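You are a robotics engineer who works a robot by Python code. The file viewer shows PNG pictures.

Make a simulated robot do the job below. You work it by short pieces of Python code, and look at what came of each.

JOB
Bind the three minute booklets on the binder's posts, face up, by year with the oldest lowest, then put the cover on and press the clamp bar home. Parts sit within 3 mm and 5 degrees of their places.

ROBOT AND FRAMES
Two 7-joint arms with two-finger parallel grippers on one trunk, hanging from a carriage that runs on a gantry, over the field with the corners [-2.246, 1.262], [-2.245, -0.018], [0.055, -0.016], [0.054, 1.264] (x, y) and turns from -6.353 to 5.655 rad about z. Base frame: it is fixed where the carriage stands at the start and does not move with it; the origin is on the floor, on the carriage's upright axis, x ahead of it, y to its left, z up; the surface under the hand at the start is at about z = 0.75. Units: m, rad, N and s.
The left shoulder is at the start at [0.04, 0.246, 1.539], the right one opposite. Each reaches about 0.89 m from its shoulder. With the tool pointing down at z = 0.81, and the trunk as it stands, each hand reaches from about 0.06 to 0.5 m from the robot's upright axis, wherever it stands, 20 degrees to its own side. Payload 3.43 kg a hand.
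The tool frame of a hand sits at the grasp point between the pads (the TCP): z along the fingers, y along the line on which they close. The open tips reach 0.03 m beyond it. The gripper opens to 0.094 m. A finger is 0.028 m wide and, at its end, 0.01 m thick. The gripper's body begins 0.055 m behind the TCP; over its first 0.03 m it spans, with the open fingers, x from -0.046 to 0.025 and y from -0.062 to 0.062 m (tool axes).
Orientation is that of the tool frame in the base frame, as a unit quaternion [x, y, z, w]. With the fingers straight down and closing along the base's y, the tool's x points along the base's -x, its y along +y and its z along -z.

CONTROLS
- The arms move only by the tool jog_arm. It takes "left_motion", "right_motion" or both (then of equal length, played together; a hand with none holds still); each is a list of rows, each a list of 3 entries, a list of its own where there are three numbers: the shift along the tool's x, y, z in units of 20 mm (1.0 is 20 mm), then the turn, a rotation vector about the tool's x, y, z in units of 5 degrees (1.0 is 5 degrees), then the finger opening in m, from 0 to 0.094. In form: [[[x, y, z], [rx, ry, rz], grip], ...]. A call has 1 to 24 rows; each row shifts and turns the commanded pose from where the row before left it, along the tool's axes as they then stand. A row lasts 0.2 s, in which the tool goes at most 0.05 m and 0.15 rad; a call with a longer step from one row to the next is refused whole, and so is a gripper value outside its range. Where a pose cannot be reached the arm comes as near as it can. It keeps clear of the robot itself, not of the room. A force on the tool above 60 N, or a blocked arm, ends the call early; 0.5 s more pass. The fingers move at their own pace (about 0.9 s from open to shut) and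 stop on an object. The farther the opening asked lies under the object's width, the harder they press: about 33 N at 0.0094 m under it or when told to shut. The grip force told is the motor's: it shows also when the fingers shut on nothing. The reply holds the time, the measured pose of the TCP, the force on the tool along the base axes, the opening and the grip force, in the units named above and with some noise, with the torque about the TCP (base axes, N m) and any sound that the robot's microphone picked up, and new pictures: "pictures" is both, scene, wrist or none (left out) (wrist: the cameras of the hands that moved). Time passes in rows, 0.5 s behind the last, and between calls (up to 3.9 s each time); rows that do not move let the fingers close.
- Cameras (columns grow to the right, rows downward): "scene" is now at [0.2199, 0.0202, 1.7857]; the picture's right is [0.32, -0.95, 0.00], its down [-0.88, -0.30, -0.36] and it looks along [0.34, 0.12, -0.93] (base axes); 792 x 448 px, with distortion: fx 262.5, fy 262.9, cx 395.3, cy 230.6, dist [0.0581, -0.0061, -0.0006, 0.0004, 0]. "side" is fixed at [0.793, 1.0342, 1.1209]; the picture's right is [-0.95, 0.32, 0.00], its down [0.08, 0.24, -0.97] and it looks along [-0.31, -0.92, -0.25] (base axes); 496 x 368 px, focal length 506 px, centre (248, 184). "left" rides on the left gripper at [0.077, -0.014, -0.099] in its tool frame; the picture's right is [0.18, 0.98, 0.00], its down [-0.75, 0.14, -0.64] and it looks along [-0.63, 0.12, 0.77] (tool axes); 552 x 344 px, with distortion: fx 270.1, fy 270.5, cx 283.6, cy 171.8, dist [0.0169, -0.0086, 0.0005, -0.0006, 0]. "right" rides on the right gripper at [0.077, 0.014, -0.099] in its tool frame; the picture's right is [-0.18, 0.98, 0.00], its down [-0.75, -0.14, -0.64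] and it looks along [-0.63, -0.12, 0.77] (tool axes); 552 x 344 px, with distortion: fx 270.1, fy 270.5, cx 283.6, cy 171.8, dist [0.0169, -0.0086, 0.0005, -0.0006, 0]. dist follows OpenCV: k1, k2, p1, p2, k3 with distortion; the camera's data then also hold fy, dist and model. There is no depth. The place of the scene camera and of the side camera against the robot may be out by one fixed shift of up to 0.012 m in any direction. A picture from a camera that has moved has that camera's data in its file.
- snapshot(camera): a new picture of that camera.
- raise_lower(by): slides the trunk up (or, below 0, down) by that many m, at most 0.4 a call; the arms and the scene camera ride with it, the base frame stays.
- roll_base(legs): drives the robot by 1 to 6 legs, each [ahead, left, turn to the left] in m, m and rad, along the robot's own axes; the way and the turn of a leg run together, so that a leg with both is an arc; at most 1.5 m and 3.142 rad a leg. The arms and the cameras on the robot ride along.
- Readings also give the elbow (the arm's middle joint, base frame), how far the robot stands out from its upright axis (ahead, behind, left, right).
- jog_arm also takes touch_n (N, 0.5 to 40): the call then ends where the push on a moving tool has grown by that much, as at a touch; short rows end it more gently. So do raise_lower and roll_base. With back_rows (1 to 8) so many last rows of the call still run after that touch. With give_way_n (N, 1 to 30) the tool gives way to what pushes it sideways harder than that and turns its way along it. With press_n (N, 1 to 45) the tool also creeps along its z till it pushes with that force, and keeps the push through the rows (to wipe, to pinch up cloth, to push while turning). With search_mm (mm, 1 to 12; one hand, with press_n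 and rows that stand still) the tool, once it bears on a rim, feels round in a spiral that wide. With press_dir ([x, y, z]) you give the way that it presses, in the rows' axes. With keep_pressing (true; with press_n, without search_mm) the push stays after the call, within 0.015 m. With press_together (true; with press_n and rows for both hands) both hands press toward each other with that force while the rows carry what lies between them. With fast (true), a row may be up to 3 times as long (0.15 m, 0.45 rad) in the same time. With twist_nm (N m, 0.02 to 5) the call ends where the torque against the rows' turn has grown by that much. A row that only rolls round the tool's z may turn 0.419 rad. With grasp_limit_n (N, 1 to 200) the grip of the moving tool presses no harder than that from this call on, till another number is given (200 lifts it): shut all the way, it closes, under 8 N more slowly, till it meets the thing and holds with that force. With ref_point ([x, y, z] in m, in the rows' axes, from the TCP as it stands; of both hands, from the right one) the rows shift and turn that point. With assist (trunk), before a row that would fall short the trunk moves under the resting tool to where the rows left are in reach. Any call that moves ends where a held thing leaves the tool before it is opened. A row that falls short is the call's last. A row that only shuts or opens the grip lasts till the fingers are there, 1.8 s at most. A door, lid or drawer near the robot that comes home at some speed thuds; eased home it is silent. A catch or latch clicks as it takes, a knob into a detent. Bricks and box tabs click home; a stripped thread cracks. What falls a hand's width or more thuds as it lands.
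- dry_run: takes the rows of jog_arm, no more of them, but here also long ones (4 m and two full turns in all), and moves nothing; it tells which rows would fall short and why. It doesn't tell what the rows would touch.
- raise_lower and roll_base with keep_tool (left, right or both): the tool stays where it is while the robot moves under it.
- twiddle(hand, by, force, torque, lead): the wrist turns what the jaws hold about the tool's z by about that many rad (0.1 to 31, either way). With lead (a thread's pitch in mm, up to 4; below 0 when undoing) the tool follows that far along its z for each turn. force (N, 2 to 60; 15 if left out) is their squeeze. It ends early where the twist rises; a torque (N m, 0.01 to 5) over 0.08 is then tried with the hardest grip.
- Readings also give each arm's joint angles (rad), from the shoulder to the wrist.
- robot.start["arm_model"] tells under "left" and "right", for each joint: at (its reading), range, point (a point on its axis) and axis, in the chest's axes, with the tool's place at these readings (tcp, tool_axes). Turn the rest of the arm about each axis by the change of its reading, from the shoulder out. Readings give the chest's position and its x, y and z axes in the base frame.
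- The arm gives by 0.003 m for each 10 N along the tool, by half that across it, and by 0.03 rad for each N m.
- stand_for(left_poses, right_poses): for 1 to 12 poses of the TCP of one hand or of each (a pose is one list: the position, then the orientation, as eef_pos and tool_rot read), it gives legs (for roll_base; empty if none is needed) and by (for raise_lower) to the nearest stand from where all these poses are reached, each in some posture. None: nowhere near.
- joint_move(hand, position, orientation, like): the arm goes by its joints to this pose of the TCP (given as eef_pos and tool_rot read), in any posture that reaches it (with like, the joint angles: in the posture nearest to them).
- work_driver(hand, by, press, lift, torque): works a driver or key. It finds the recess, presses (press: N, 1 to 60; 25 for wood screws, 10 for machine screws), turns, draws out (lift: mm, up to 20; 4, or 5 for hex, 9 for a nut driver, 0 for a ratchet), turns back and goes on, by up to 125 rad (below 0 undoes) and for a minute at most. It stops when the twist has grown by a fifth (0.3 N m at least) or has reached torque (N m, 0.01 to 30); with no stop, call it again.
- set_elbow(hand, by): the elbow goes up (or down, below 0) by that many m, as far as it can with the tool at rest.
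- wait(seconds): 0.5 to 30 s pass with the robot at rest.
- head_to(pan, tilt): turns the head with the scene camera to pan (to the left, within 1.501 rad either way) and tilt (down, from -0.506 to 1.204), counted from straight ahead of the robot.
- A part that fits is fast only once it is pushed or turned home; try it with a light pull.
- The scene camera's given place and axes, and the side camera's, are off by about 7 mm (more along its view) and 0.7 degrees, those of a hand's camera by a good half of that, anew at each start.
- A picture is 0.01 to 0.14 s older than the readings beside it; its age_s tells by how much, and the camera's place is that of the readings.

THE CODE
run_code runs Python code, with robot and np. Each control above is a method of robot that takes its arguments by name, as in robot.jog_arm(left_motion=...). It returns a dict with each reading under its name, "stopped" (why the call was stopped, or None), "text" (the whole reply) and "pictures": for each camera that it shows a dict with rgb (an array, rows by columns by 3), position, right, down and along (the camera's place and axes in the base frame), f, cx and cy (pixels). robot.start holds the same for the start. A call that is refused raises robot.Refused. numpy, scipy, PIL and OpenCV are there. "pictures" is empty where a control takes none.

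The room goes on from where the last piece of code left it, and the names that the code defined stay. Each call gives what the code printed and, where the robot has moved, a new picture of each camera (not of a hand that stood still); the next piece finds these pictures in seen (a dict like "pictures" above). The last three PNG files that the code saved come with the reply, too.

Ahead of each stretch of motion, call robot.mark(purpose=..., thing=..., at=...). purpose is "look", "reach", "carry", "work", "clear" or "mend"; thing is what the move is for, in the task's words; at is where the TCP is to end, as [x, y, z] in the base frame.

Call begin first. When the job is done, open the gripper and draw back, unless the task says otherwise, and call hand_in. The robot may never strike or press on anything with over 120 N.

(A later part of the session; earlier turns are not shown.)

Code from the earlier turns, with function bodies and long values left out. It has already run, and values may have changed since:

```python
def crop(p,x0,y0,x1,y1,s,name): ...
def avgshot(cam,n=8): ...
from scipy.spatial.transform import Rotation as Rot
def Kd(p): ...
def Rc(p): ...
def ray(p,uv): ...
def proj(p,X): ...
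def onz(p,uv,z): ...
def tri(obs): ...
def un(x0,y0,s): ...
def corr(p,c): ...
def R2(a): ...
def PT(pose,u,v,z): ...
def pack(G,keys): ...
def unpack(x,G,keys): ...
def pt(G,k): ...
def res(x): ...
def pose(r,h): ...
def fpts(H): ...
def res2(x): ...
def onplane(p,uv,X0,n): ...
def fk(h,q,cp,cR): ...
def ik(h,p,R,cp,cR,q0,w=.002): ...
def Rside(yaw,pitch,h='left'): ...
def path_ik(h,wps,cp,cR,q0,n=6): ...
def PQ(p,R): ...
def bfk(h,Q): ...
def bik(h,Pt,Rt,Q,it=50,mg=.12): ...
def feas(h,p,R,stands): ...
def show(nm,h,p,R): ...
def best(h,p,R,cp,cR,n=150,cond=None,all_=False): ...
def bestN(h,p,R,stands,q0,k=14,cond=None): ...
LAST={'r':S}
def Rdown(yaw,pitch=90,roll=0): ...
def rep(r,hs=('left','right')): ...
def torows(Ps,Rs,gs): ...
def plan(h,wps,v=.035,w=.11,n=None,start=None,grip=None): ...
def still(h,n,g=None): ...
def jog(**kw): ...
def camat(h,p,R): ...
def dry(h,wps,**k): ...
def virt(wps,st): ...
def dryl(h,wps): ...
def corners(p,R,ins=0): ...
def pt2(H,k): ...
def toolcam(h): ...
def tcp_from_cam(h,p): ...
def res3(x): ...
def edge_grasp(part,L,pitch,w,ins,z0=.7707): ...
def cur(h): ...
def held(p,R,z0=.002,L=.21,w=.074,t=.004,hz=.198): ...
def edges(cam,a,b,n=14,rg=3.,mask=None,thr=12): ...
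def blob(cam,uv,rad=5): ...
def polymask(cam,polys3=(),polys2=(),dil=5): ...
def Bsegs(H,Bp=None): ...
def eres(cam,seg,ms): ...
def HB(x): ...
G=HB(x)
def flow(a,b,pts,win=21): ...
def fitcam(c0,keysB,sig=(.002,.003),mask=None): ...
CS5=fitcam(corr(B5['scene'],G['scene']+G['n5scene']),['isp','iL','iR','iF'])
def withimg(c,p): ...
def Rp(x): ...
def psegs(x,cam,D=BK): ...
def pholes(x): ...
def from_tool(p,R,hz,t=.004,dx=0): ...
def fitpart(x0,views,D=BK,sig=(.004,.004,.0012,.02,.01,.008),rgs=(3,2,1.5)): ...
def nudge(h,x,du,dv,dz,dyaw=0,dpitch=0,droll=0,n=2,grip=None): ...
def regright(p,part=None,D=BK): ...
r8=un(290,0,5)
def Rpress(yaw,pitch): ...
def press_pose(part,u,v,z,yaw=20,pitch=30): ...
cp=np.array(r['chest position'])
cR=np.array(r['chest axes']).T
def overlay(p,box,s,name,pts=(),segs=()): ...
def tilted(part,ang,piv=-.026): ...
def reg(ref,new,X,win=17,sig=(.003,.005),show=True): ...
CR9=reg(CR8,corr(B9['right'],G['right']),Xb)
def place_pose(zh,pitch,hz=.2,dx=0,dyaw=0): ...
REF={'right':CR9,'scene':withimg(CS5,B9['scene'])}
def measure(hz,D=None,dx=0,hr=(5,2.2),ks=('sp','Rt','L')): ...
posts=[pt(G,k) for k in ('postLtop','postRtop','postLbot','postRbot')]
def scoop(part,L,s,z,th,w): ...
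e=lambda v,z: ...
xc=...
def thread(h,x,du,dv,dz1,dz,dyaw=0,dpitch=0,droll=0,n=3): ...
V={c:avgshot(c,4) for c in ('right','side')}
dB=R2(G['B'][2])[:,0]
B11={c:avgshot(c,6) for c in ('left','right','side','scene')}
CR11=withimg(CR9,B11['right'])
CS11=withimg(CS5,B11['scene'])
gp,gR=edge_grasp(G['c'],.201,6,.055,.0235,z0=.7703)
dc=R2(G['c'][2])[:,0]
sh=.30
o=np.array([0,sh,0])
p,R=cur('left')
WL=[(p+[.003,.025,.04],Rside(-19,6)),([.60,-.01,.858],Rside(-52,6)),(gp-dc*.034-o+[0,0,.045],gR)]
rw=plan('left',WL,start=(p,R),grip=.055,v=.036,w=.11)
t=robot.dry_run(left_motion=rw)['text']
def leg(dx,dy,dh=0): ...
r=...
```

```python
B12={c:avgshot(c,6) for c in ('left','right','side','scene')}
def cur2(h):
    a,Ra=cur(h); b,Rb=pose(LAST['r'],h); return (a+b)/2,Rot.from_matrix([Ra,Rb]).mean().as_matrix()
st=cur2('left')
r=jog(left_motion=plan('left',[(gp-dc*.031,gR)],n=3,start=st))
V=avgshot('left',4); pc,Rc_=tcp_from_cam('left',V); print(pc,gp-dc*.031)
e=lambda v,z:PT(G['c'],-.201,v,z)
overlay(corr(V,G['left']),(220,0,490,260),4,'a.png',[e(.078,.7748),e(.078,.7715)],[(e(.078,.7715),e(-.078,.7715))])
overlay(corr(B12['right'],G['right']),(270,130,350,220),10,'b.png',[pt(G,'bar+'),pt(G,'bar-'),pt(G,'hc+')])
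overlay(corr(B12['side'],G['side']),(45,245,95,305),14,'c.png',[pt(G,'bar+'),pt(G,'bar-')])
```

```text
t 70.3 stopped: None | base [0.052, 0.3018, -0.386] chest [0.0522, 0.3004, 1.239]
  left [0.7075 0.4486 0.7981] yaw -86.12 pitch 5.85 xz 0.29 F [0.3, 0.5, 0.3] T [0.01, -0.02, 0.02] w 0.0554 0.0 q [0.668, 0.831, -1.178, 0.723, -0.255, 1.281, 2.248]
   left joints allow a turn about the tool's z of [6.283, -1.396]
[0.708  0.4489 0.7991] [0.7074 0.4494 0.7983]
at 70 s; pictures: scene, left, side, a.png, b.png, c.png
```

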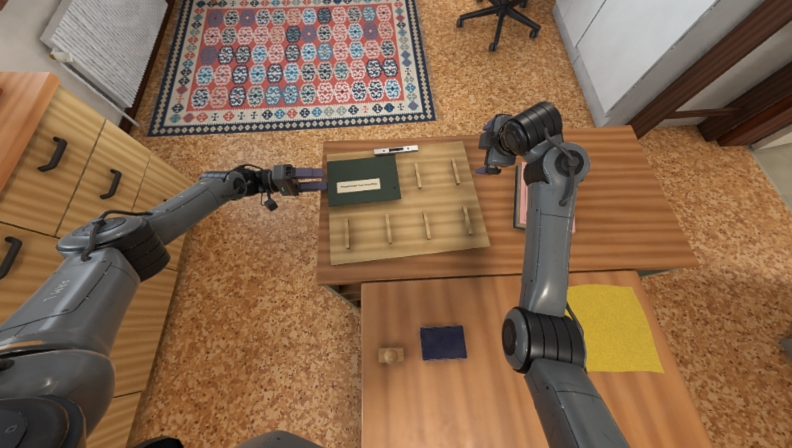

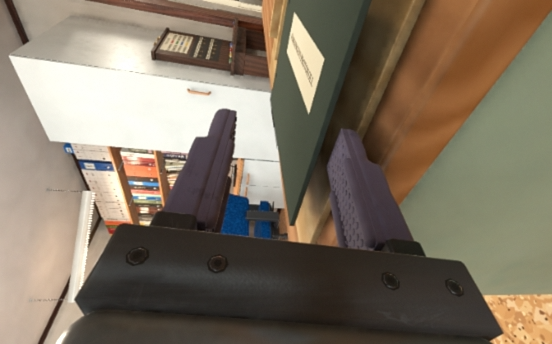

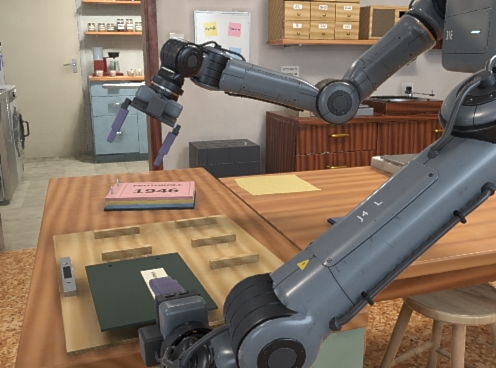

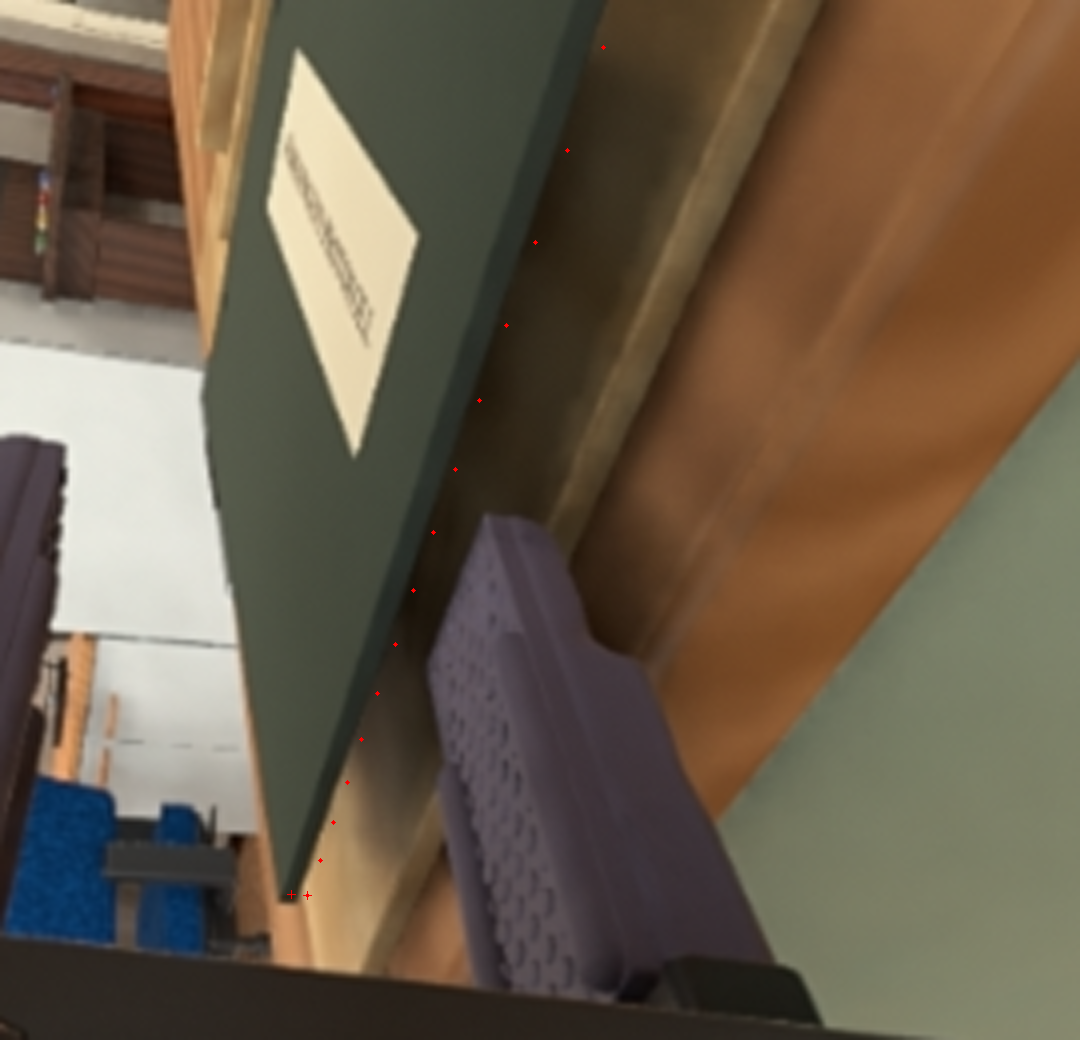

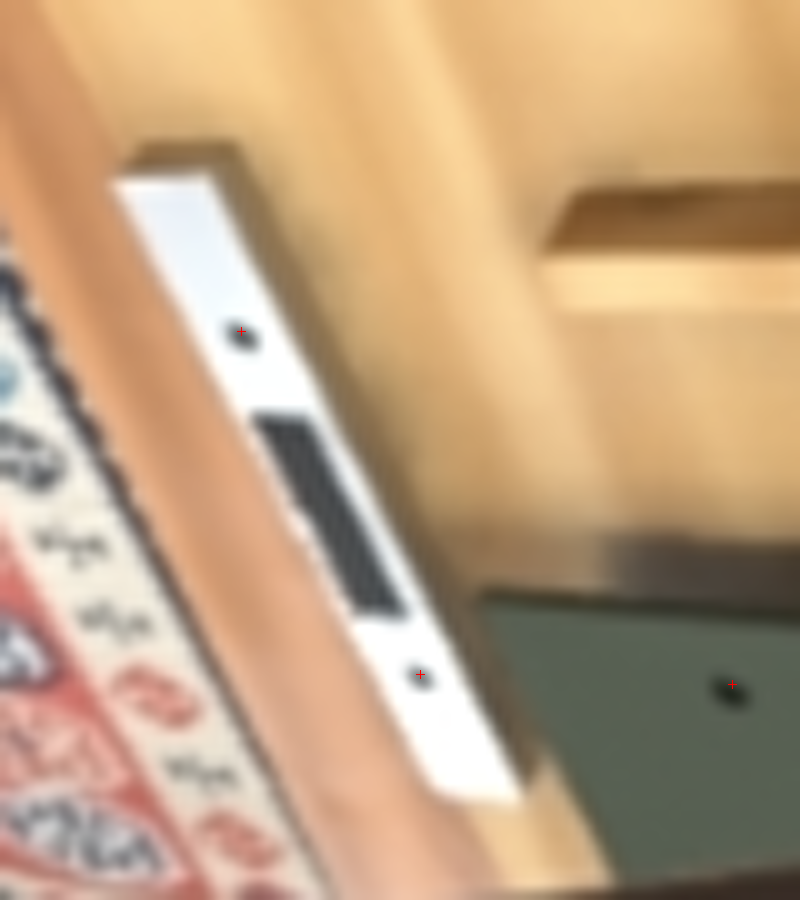

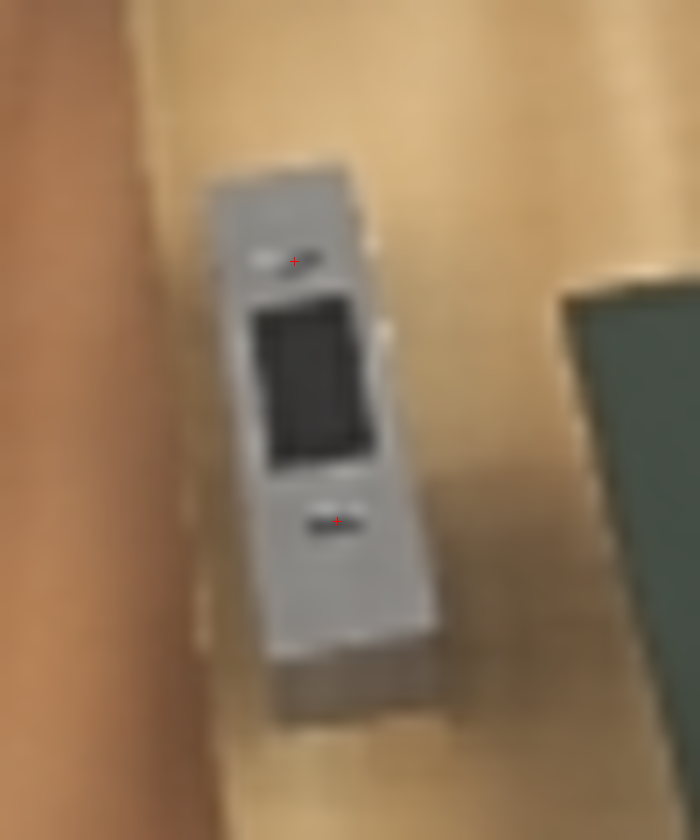

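```python
st=(np.array([.7077,.4488,.7977]),Rc_)
r=jog(left_motion=plan('left',[(gp+[0,0,.0002],gR)],n=3,start=st),touch_n=7)
if not r['stopped']:
    r=jog(left_motion=still('left',3,0.0))
p6,R6=cur2('left'); V={c:avgshot(c,4) for c in ('left','scene','right')}
cs=corr(V['scene'],G['scene']); CV=(.015,.201,.078,.003); x0=from_tool(p6,R6,.2075,.0015)
hp=held(p6,R6,.0065,.216,.078,.0015,.201)
overlay(corr(V['left'],G['left']),(220,0,420,240),4,'a.png',hp,[(hp[0],hp[4]),(hp[2],hp[6]),(hp[1],hp[5])])
overlay(cs,(300,135,430,215),9,'b.png',hp+[pt(G,'bar+'),pt(G,'bar-')])
overlay(corr(V['right'],G['right']),(270,130,410,230),8,'c.png',hp+[pt(G,'bar+'),pt(G,'bar-')])
```

```text
t 72.8 stopped: None | base [0.052, 0.3018, -0.386] chest [0.0521, 0.3003, 1.239]
  left [0.709  0.4169 0.7981] yaw -86.10 pitch 6.08 xz -0.04 F [0.5, -0.2, 0.7] T [0.05, -0.02, 0.0] w 0.0554 0.2 q [0.674, 0.806, -1.166, 0.763, -0.265, 1.211, 2.238]
   left joints allow a turn about the tool's z of [6.283, -1.396]
t 74.3 stopped: None | base [0.052, 0.3018, -0.386] chest [0.0521, 0.3004, 1.239]
  left [0.709  0.4172 0.7986] yaw -86.10 pitch 6.25 xz -0.05 F [0.0, 0.8, 0.1] T [0.12, 0.0, -0.02] w 0.0029 33.1 q [0.675, 0.812, -1.166, 0.77, -0.267, 1.204, 2.238]
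   left_mean force [0.12, -0.12, -0.24]
   right_mean force [-0.03, 0.07, 0.05]
   left joints allow a turn about the tool's z of [6.283, -1.396]
at 74 s; pictures: scene, left, side, a.png, b.png, c.png
```

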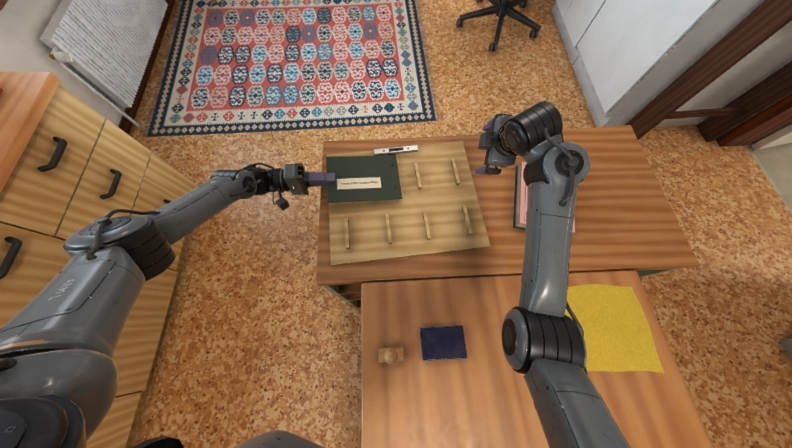

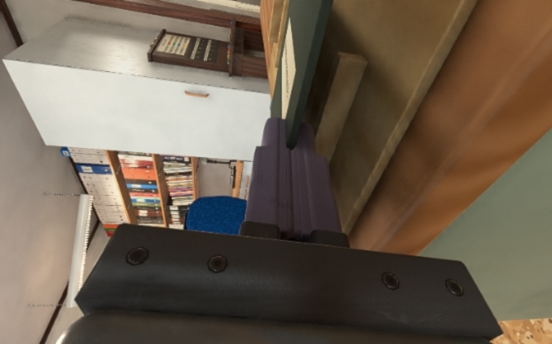

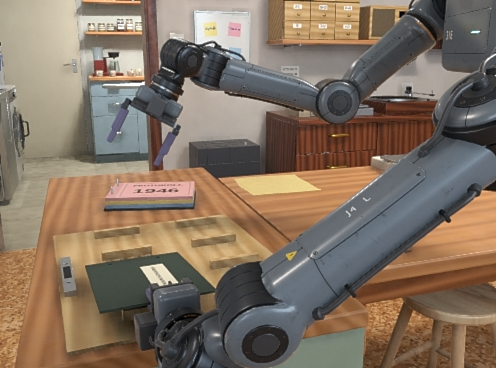

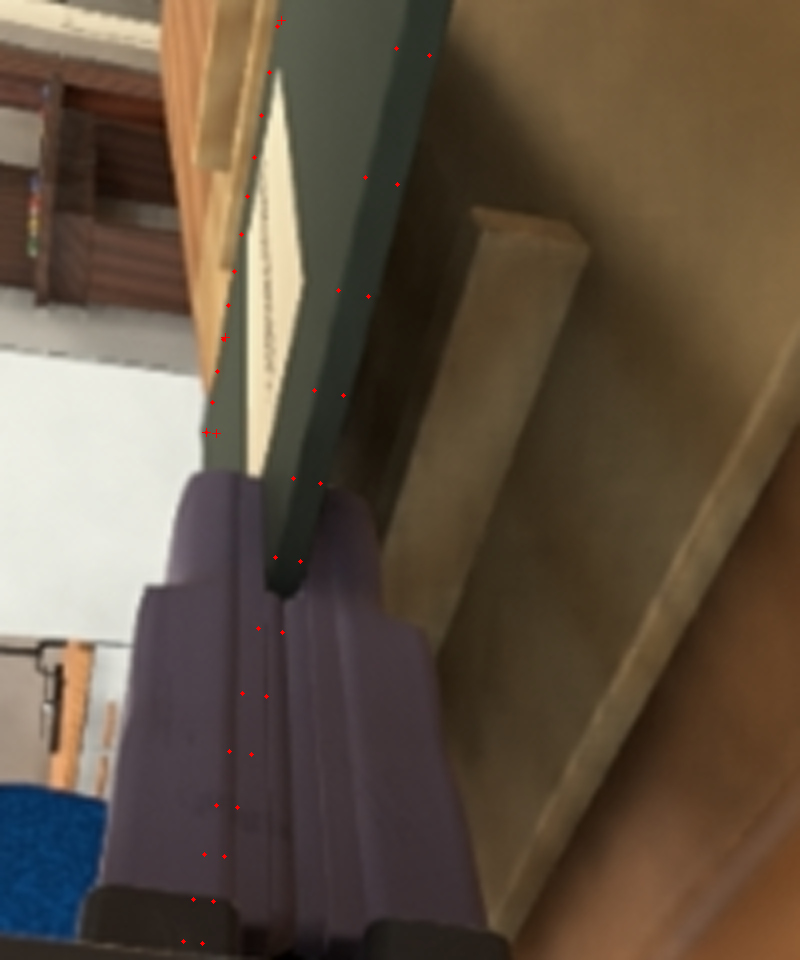

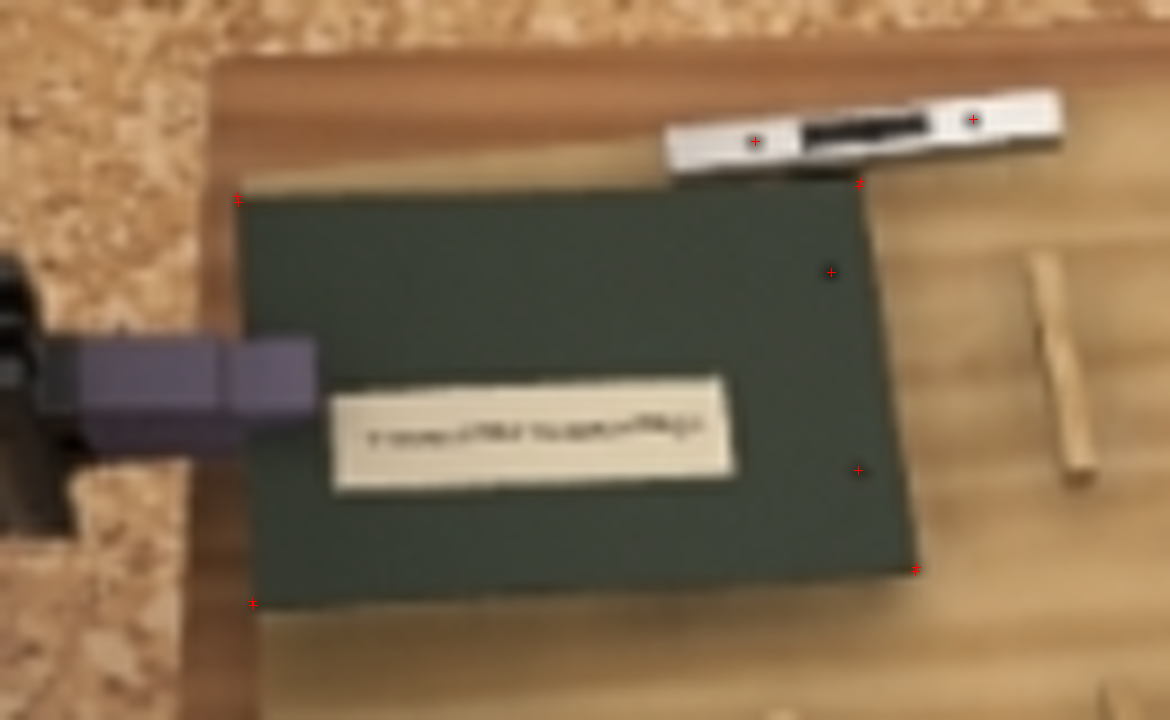

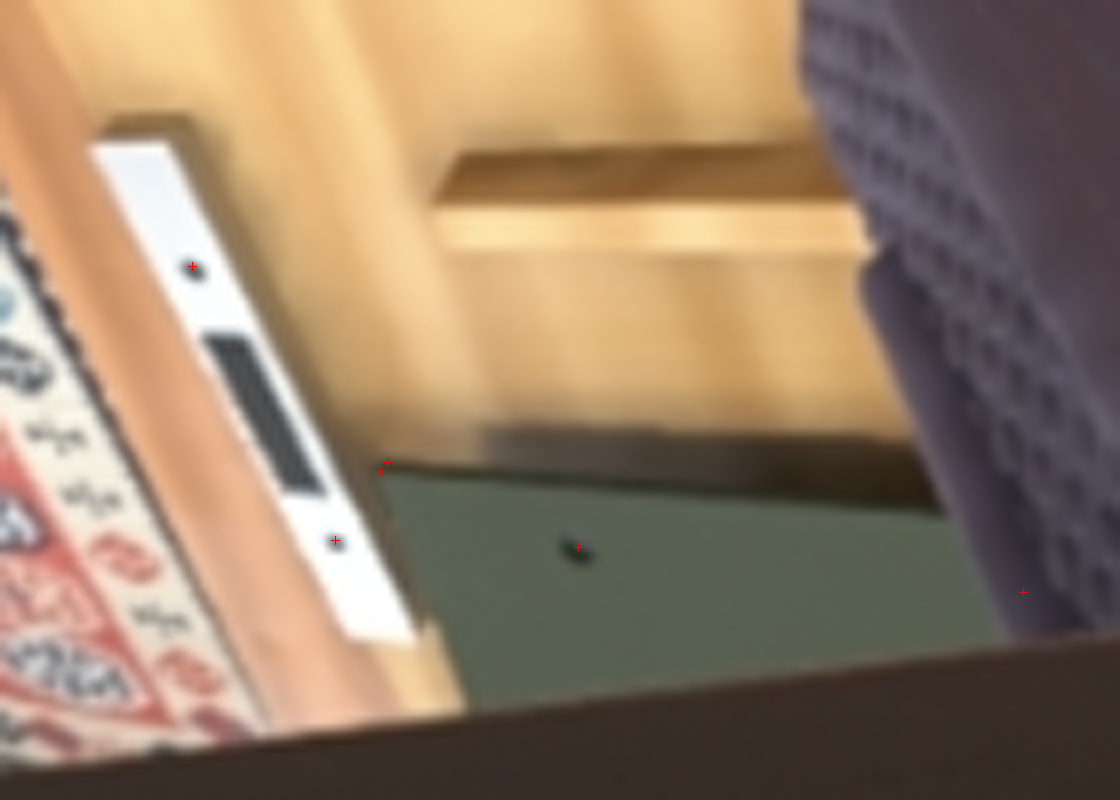

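```python
robot.mark(purpose='carry',thing='cover',at=list(place_pose(.79,4,.2075)[0]))
r=jog(left_motion=plan('left',[(p6+[0,-.008,.045],Rside(-86,3))],n=4,start=(p6,R6)))
V1=avgshot('left',2); fl=flow(V['left'],V1,[(290,70),(289,30)],11); print(fl)
if r['left_width']>.002 and np.nanmax(np.abs(fl[:,:2]))<3:
    r=rep(robot.roll_base(legs=[leg(-.001,-.304)]))
    B13={c:avgshot(c,6) for c in ('left','right','side','scene')}
    Xp=[onz(CR11,r8(*uv),.781) for uv in [(272,306),(262,651),(395,193),(210,105),(348,737),(215,745),(520,335),(760,365),(1000,385),(1150,690),(1255,940),(880,720)]]
    CR13=reg(CR11,corr(B13['right'],G['right']),Xp)
    Xs=[PT(G['B'],u,v,.781) for u,v in [(0,.04),(0,-.04),(-.06,.02),(-.1,.02),(-.14,.02),(-.07,-.04),(-.14,-.04),(-.19,-.06),(-.19,.06)]]+[np.array([.243,.11,.76]),np.array([.41,-.4,.751]),pt(G,'T-+'),pt(G,'T++')]
    CS13=reg(CS11,corr(B13['scene'],G['scene']),Xs[:9],win=13,sig=(.003,.002))
    overlay(CR13,(315,30,385,160),8,'a.png',posts[:2]+[PT(G['B'],0,v,.781) for v in (.04,-.04)])
```

```text
t 75.5 stopped: None | base [0.052, 0.3018, -0.386] chest [0.0521, 0.3004, 1.239]
  left [0.7079 0.4111 0.8439] yaw -85.95 pitch 3.00 xz 0.06 F [0.4, -1.4, -1.4] T [0.16, 0.07, -0.02] w 0.0029 33.0 q [0.616, 0.901, -1.031, 0.967, -0.3, 1.136, 2.269]
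   left joints allow a turn about the tool's z of [6.283, -1.571]
[[-0.3043 -0.325   0.9844]
 [-0.2279 -0.4929  0.9848]]
t 78.0 stopped: None | base [0.0534, -0.0103, -0.39] chest [0.0523, -0.0082, 1.2384]
  left [0.7071 0.1033 0.845 ] yaw -85.87 pitch 3.00 xz -0.03 F [0.0, 0.7, -1.4] T [0.1, 0.02, -0.02] w 0.0029 32.8 q [0.616, 0.899, -1.033, 0.965, -0.298, 1.136, 2.267]
  right [ 0.6767 -0.3244  0.9439] yaw 0.66 pitch 60.46 xz -5.14 F [0.5, -0.5, 0.9] T [0.0, 0.0, -0.01] w 0.0942 0.1 q [0.749, -0.127, -0.127, 1.183, -0.63, -1.4, -0.956]
reg 12 [-0.0009  0.0004 -0.0012  0.0011  0.0032  0.0009] [ 0.13 -0.21 -0.08 -0.08 -0.12 -0.03 -0.05  0.15 -0.07  0.09  0.12 -0.05  0.06  0.07  0.01 -0.02 -0.01 -0.03  0.05  0.05 -0.02 -0.01 -0.    0.02]
reg 9 [ 0.0001 -0.0002  0.0025 -0.0002  0.     -0.0005] [ 0.01  0.05  0.04  0.02 -0.05  0.04 -0.02  0.03 -0.02  0.05  0.05 -0.04 -0.02 -0.09 -0.06 -0.22  0.06  0.1 ]
at 78 s; pictures: scene, right, left, side, a.png
```

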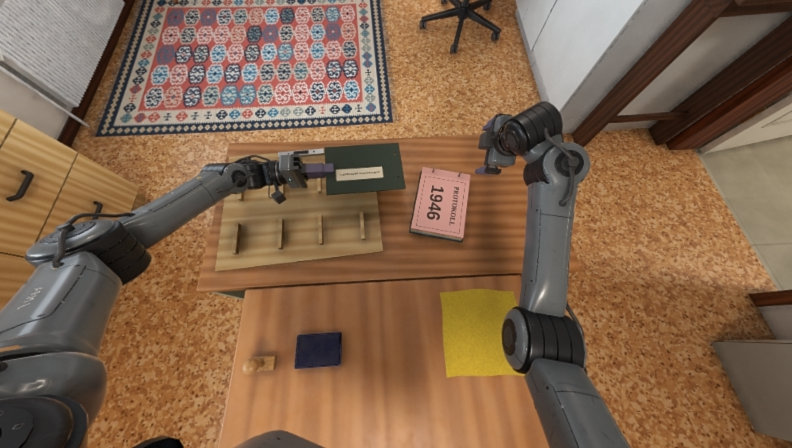

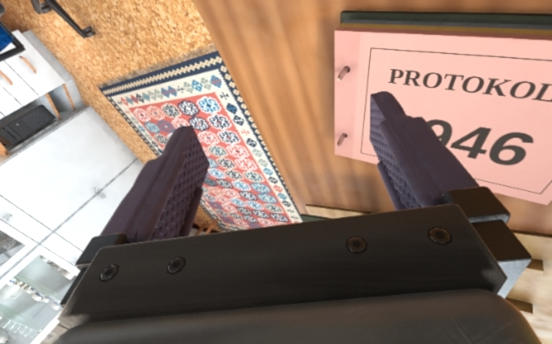

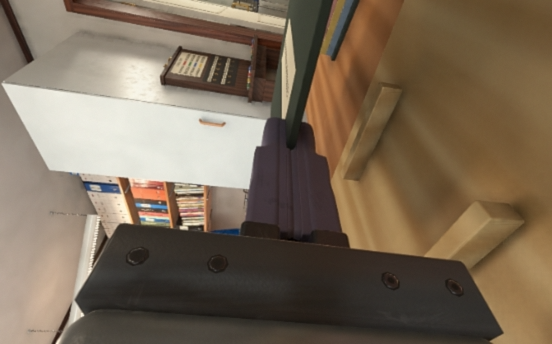

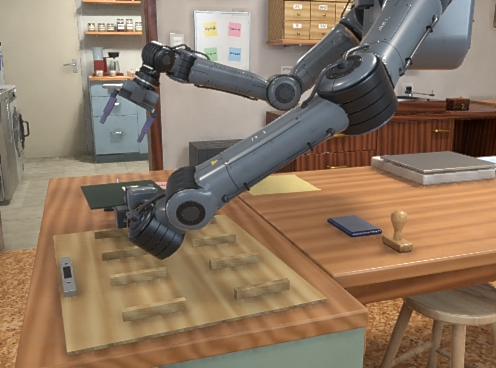

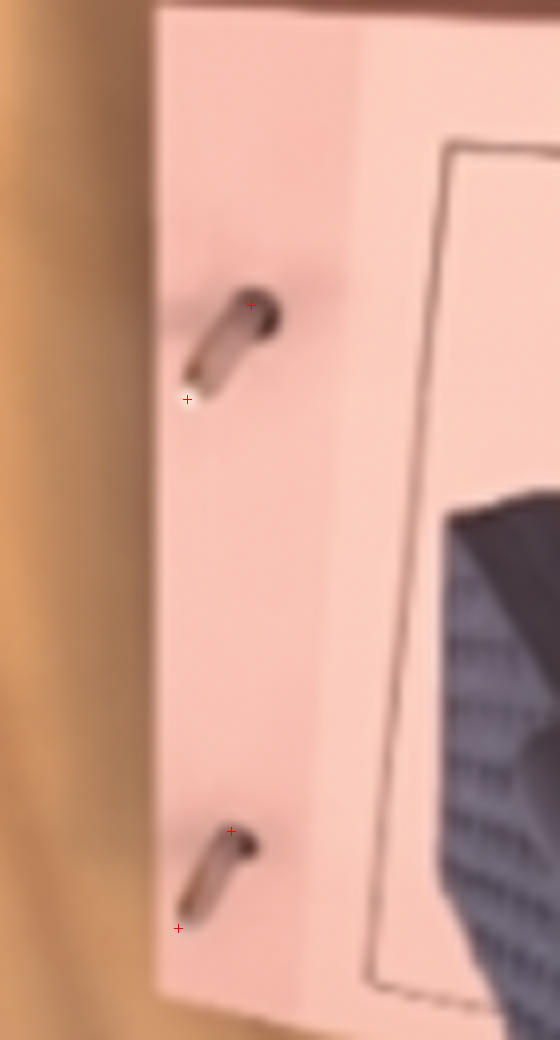

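```python
REF={'right':CR13,'scene':CS13}
p6,R6=cur2('left'); hov=place_pose(.815,3,.2072,0)
Wc=[([.625,-.015,.853],Rside(-54,3)),(hov[0]+[.018,.055,.02],Rside(-23,3)),hov]
rw=plan('left',Wc,v=.033,w=.1,start=(p6,R6)); t=robot.dry_run(left_motion=rw)['text']; print(len(rw),t)
if 'every row' in t:
    r=jog(left_motion=rw); print(r['left_elbow'],hov[0])
    xc,V=measure(.2072,CV,hr=(5,0),ks=('sp','R','L'))
    print(flow(B13['scene'],V['scene'],[(300,125),(420,130),(250,110)]))
```

```text
14 every row is in reach
t 81.2 stopped: None | base [0.0534, -0.0105, -0.39] chest [0.0525, -0.0079, 1.2383]
  left [ 0.5195 -0.2039  0.8261] yaw -14.66 pitch 3.15 xz 0.23 F [0.2, 1.1, -1.7] T [0.02, 0.12, -0.04] w 0.0029 32.5 q [0.003, -0.155, -0.841, 1.347, 0.983, 0.087, 1.607]
   left joints allow a turn about the tool's z of [4.887, 0.0]
[0.1772, 0.1281, 0.9071] [ 0.5196 -0.2052  0.8258]
kin [0.0002 0.0007 0.8164] [-0.0185  3.1067 -0.261 ]
drift right [[0.02, -0.22, 1.0], [-0.04, -0.2, 0.99], [0.32, -0.55, 0.99]] scene [-1.23  0.28  0.98]
    sp 12 -0.09 0.09    R 8 0.24 0.24    L 4 0.35 0.16   holes [ 0.01 -0.05 -0.02 -0.56]
rel binder u,v mm 0.01 -0.66  ztop 0.8172  yaw 0.10 pitch 2.59 roll -0.42 sd [0.5621 0.6356 0.952  3.3593]
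    sp 12 0.05 0.10    L 12 -0.24 0.09    R 12 0.28 0.16
    sp 12 -0.05 0.06    L 10 0.04 0.77    R 5 -0.20 0.50
rel binder u,v mm -0.94 -0.32  ztop 0.8158  yaw 0.19 pitch 2.72 roll -0.19 sd [0.8204 0.7253 0.7699 5.8303]
    sp 12 -0.26 0.10    R 8 0.27 0.30    L 4 0.28 0.14   holes [ 0.1  -0.16 -0.01 -0.64]
    sp 12 0.49 0.10    L 12 -0.14 0.12    R 12 0.34 0.13
    sp 12 0.43 0.05    L 9 -0.16 0.62    R 5 -0.16 0.22
rel binder u,v mm 0.39 0.13  ztop 0.8160  yaw 0.29 pitch 2.81 roll -0.13 sd [0.2722 0.295  0.441  2.5302]
[[ 0.1852  0.0405  0.9962]
 [ 0.154  -0.012   0.9936]
 [ 0.1934  0.0629  0.9901]]
at 81 s; pictures: scene, left, side, a.png, b.png
```

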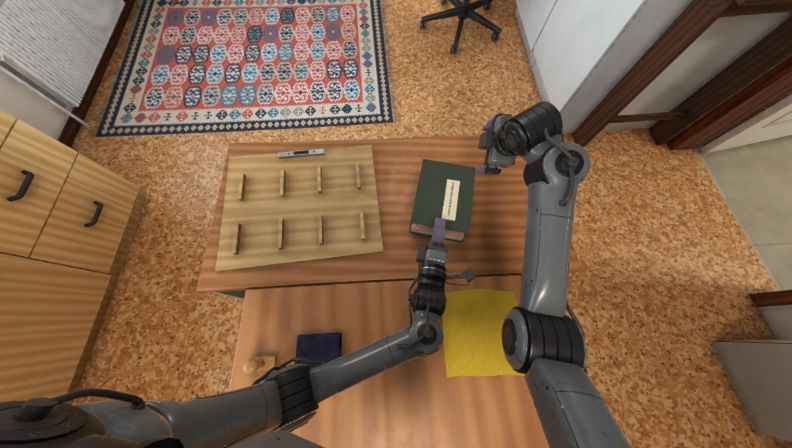

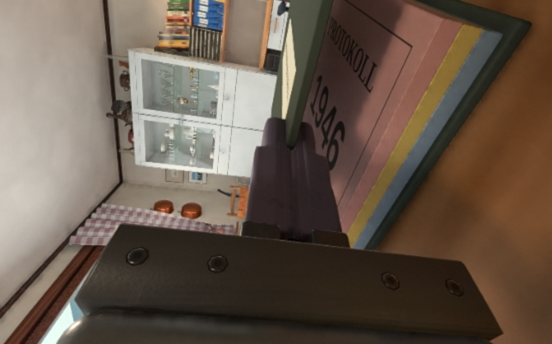

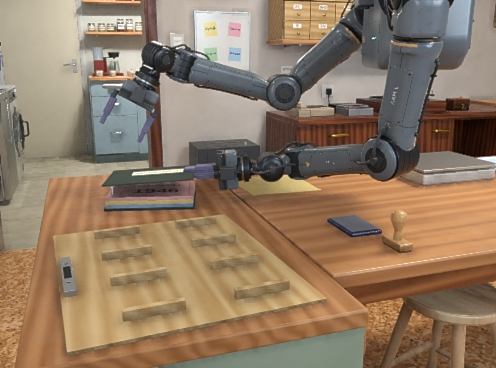

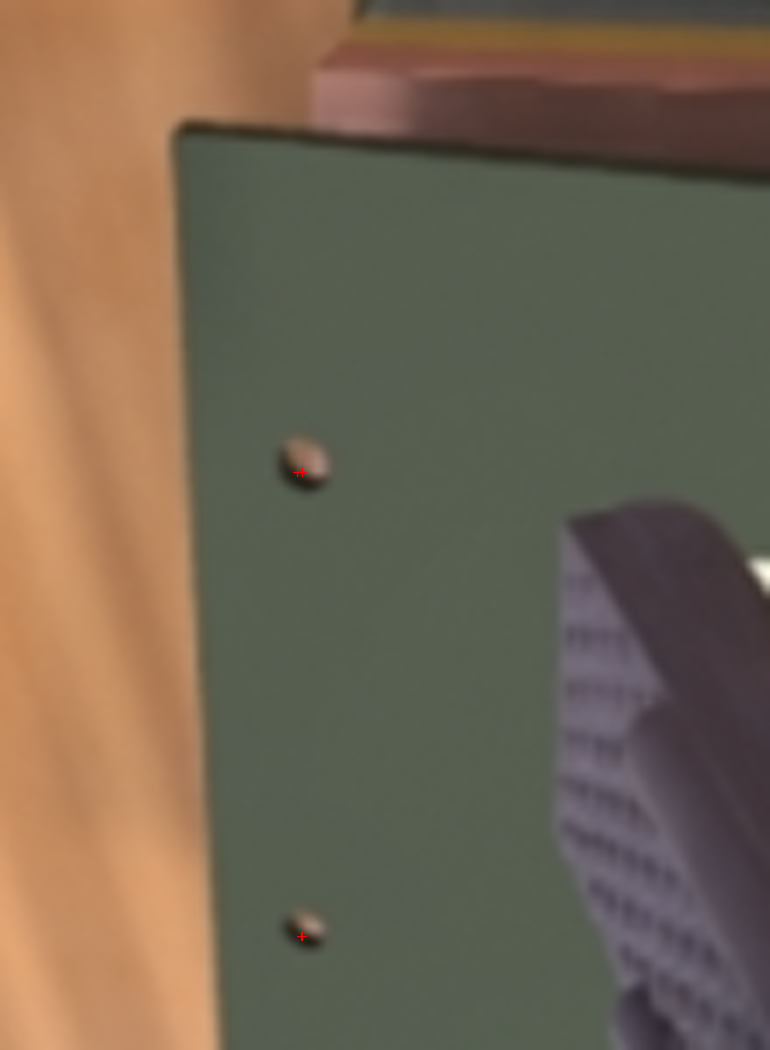

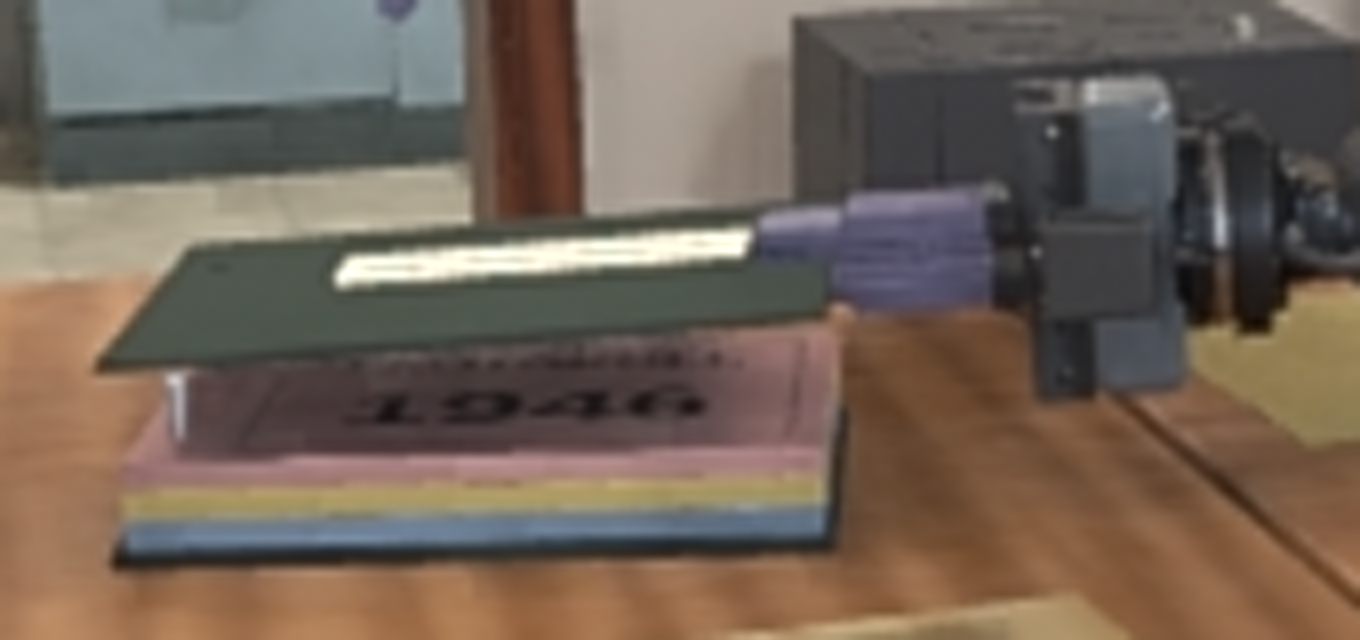

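```python
r=jog(left_motion=thread('left',xc,0,.7,-5,-26.5,0,1.3,.1)+still('left',2),touch_n=3)
V={c:avgshot(c,4) for c in ('right','side')}
overlay(withimg(REF['right'],V['right']),(290,0,400,170),6,'a.png',posts[:2])
overlay(V['side'],(90,140,320,220),6,'b.png')
```

```text
from [ 0.5203 -0.2049  0.8262] to [ 0.5208 -0.2043  0.8043]
t 82.7 stopped: stopped in row 5 (left hand): the force on the tool changed by as much as was asked; the commanded pose now lies on the row's line, as far along as the tool got | base [0.0534, -0.0105, -0.39] chest [0.0523, -0.0081, 1.2383]
  left [ 0.52   -0.2036  0.8087] yaw -14.60 pitch 3.95 xz -0.19 F [-0.4, 0.6, -1.8] T [-0.02, 0.1, 0.0] w 0.0029 33.0 q [0.024, -0.15, -0.857, 1.285, 1.0, 0.084, 1.655]
   left joints allow a turn about the tool's z of [4.887, 0.0]
   stopped in row 5 (left hand) the force on the tool changed by as much as was asked; the commanded pose now lies on the row's line, as far along as the tool got
at 83 s; pictures: scene, left, side, a.png, b.png
```

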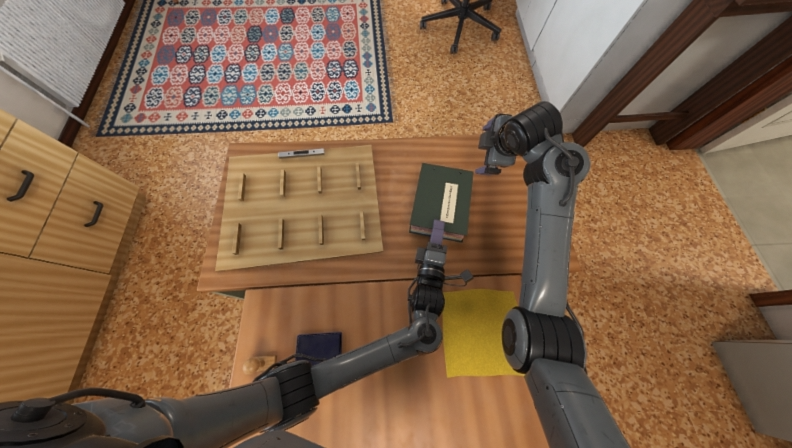

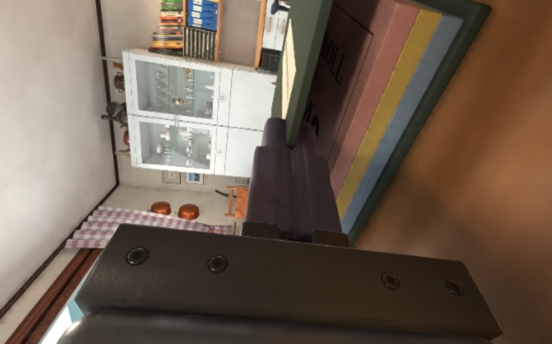

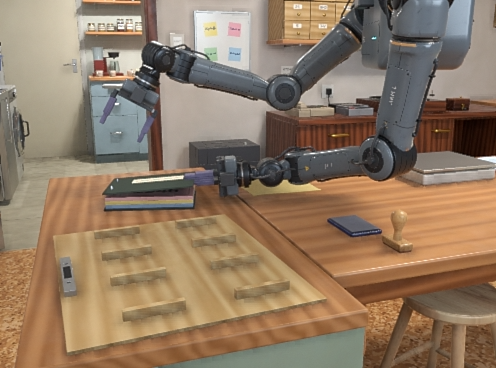

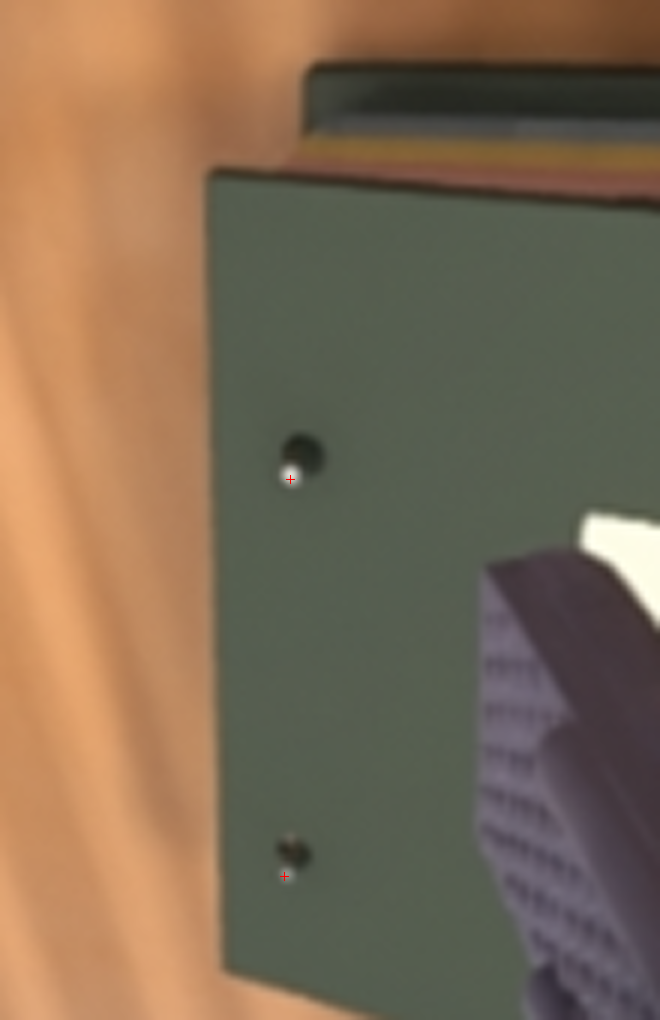

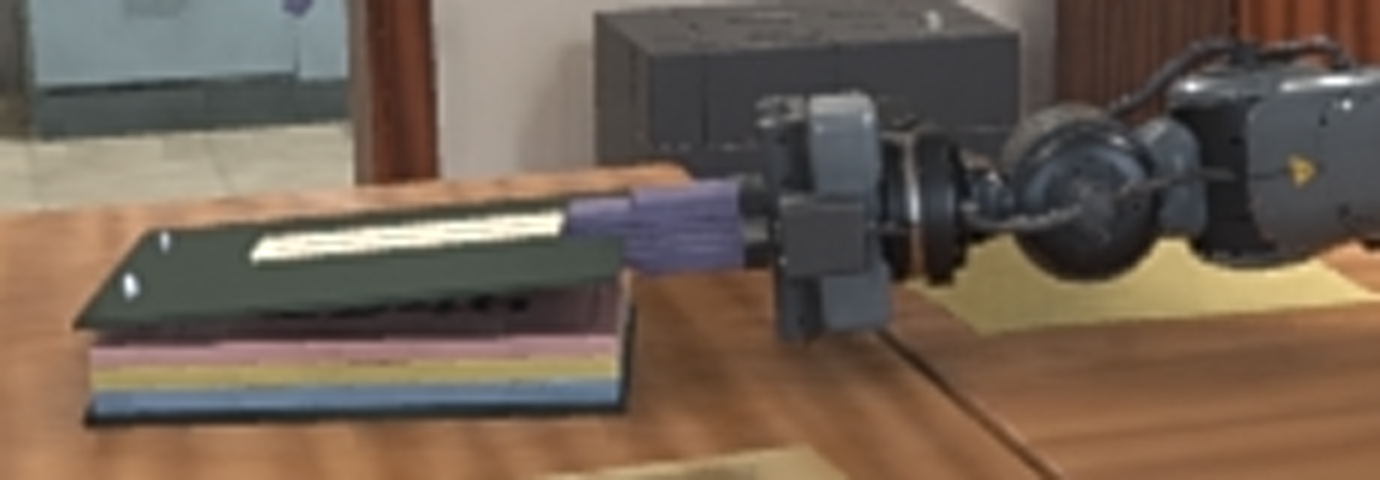

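```python
p,R=cur('left'); dB=R2(G['B'][2])[:,0]
robot.mark(purpose='clear',thing='cover',at=list(p-dB*.036))
rw=still('left',2,.026)+plan('left',[(p-dB*.036,R)],n=3,start=(p,R),grip=.026); t=robot.dry_run(left_motion=rw)['text']; print(t)
if 'every' in t: r=jog(left_motion=rw)
B14={c:avgshot(c,8) for c in ('left','right','side','scene')}
CR14=withimg(CR13,B14['right']); CS14=withimg(CS13,B14['scene'])
overlay(CR14,(290,0,552,210),5,'a.png',posts[:2])
overlay(B14['side'],(90,160,260,220),8,'b.png')
overlay(corr(B14['left'],G['left']),(240,0,450,240),5,'c.png',posts[:2]+[PT(G['B'],-.201,.078,z) for z in (.755,.784)])
# bar dimensions
cb=corr(B12['right'],G['right']); u=un(270,130,10); cd=corr(B12['side'],G['side']); u2=un(45,245,14)
loc=lambda X:R2(G['bar'][2]).T@(X-[*G['bar'][:2],0])
for a,b in [((108,179),(205,185)),((211,175),(346,163)),((440,797),(270,659)),((527,806),(440,628)),((241,337),(297,262)),((420,679),(335,522))]:
    X,e_=tri([(cb,u(*a)),(cd,u2(*b))]); print(loc(X),np.round(e_,4))
print(loc(onplane(cd,u2(277,727),PT(G['bar'],0,.072,0),R2(G['bar'][2])[:,1])),loc(onplane(cd,u2(270,659),PT(G['bar'],0,.072,0),R2(G['bar'][2])[:,1])))
```

```text
every row is in reach
t 84.6 stopped: None | base [0.0534, -0.0105, -0.39] chest [0.0524, -0.0082, 1.2383]
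  left [ 0.4843 -0.1954  0.8089] yaw -14.60 pitch 3.95 xz -0.19 F [-0.2, -0.7, 0.6] T [-0.03, -0.03, 0.04] w 0.026 0.0 q [-0.052, -0.138, -0.895, 1.358, 1.035, 0.113, 1.621]
   left joints allow a turn about the tool's z of [4.887, -0.175]
[ 0.0093 -0.0711  0.7655] [0.0006 0.0006]
[-0.0085 -0.0708  0.7652] [0.0004 0.0004]
[0.0092 0.0742 0.7661] [0.0002 0.0002]
[-0.0086  0.0736  0.7659] [0.0001 0.0001]
[-0.0001 -0.0391  0.7659] [0.0003 0.0003]
[0.0002 0.041  0.766 ] [0. 0.]
[0.009  0.072  0.7568] [0.009  0.072  0.7649]
at 85 s; pictures: scene, left, side, a.png, b.png, c.png
```

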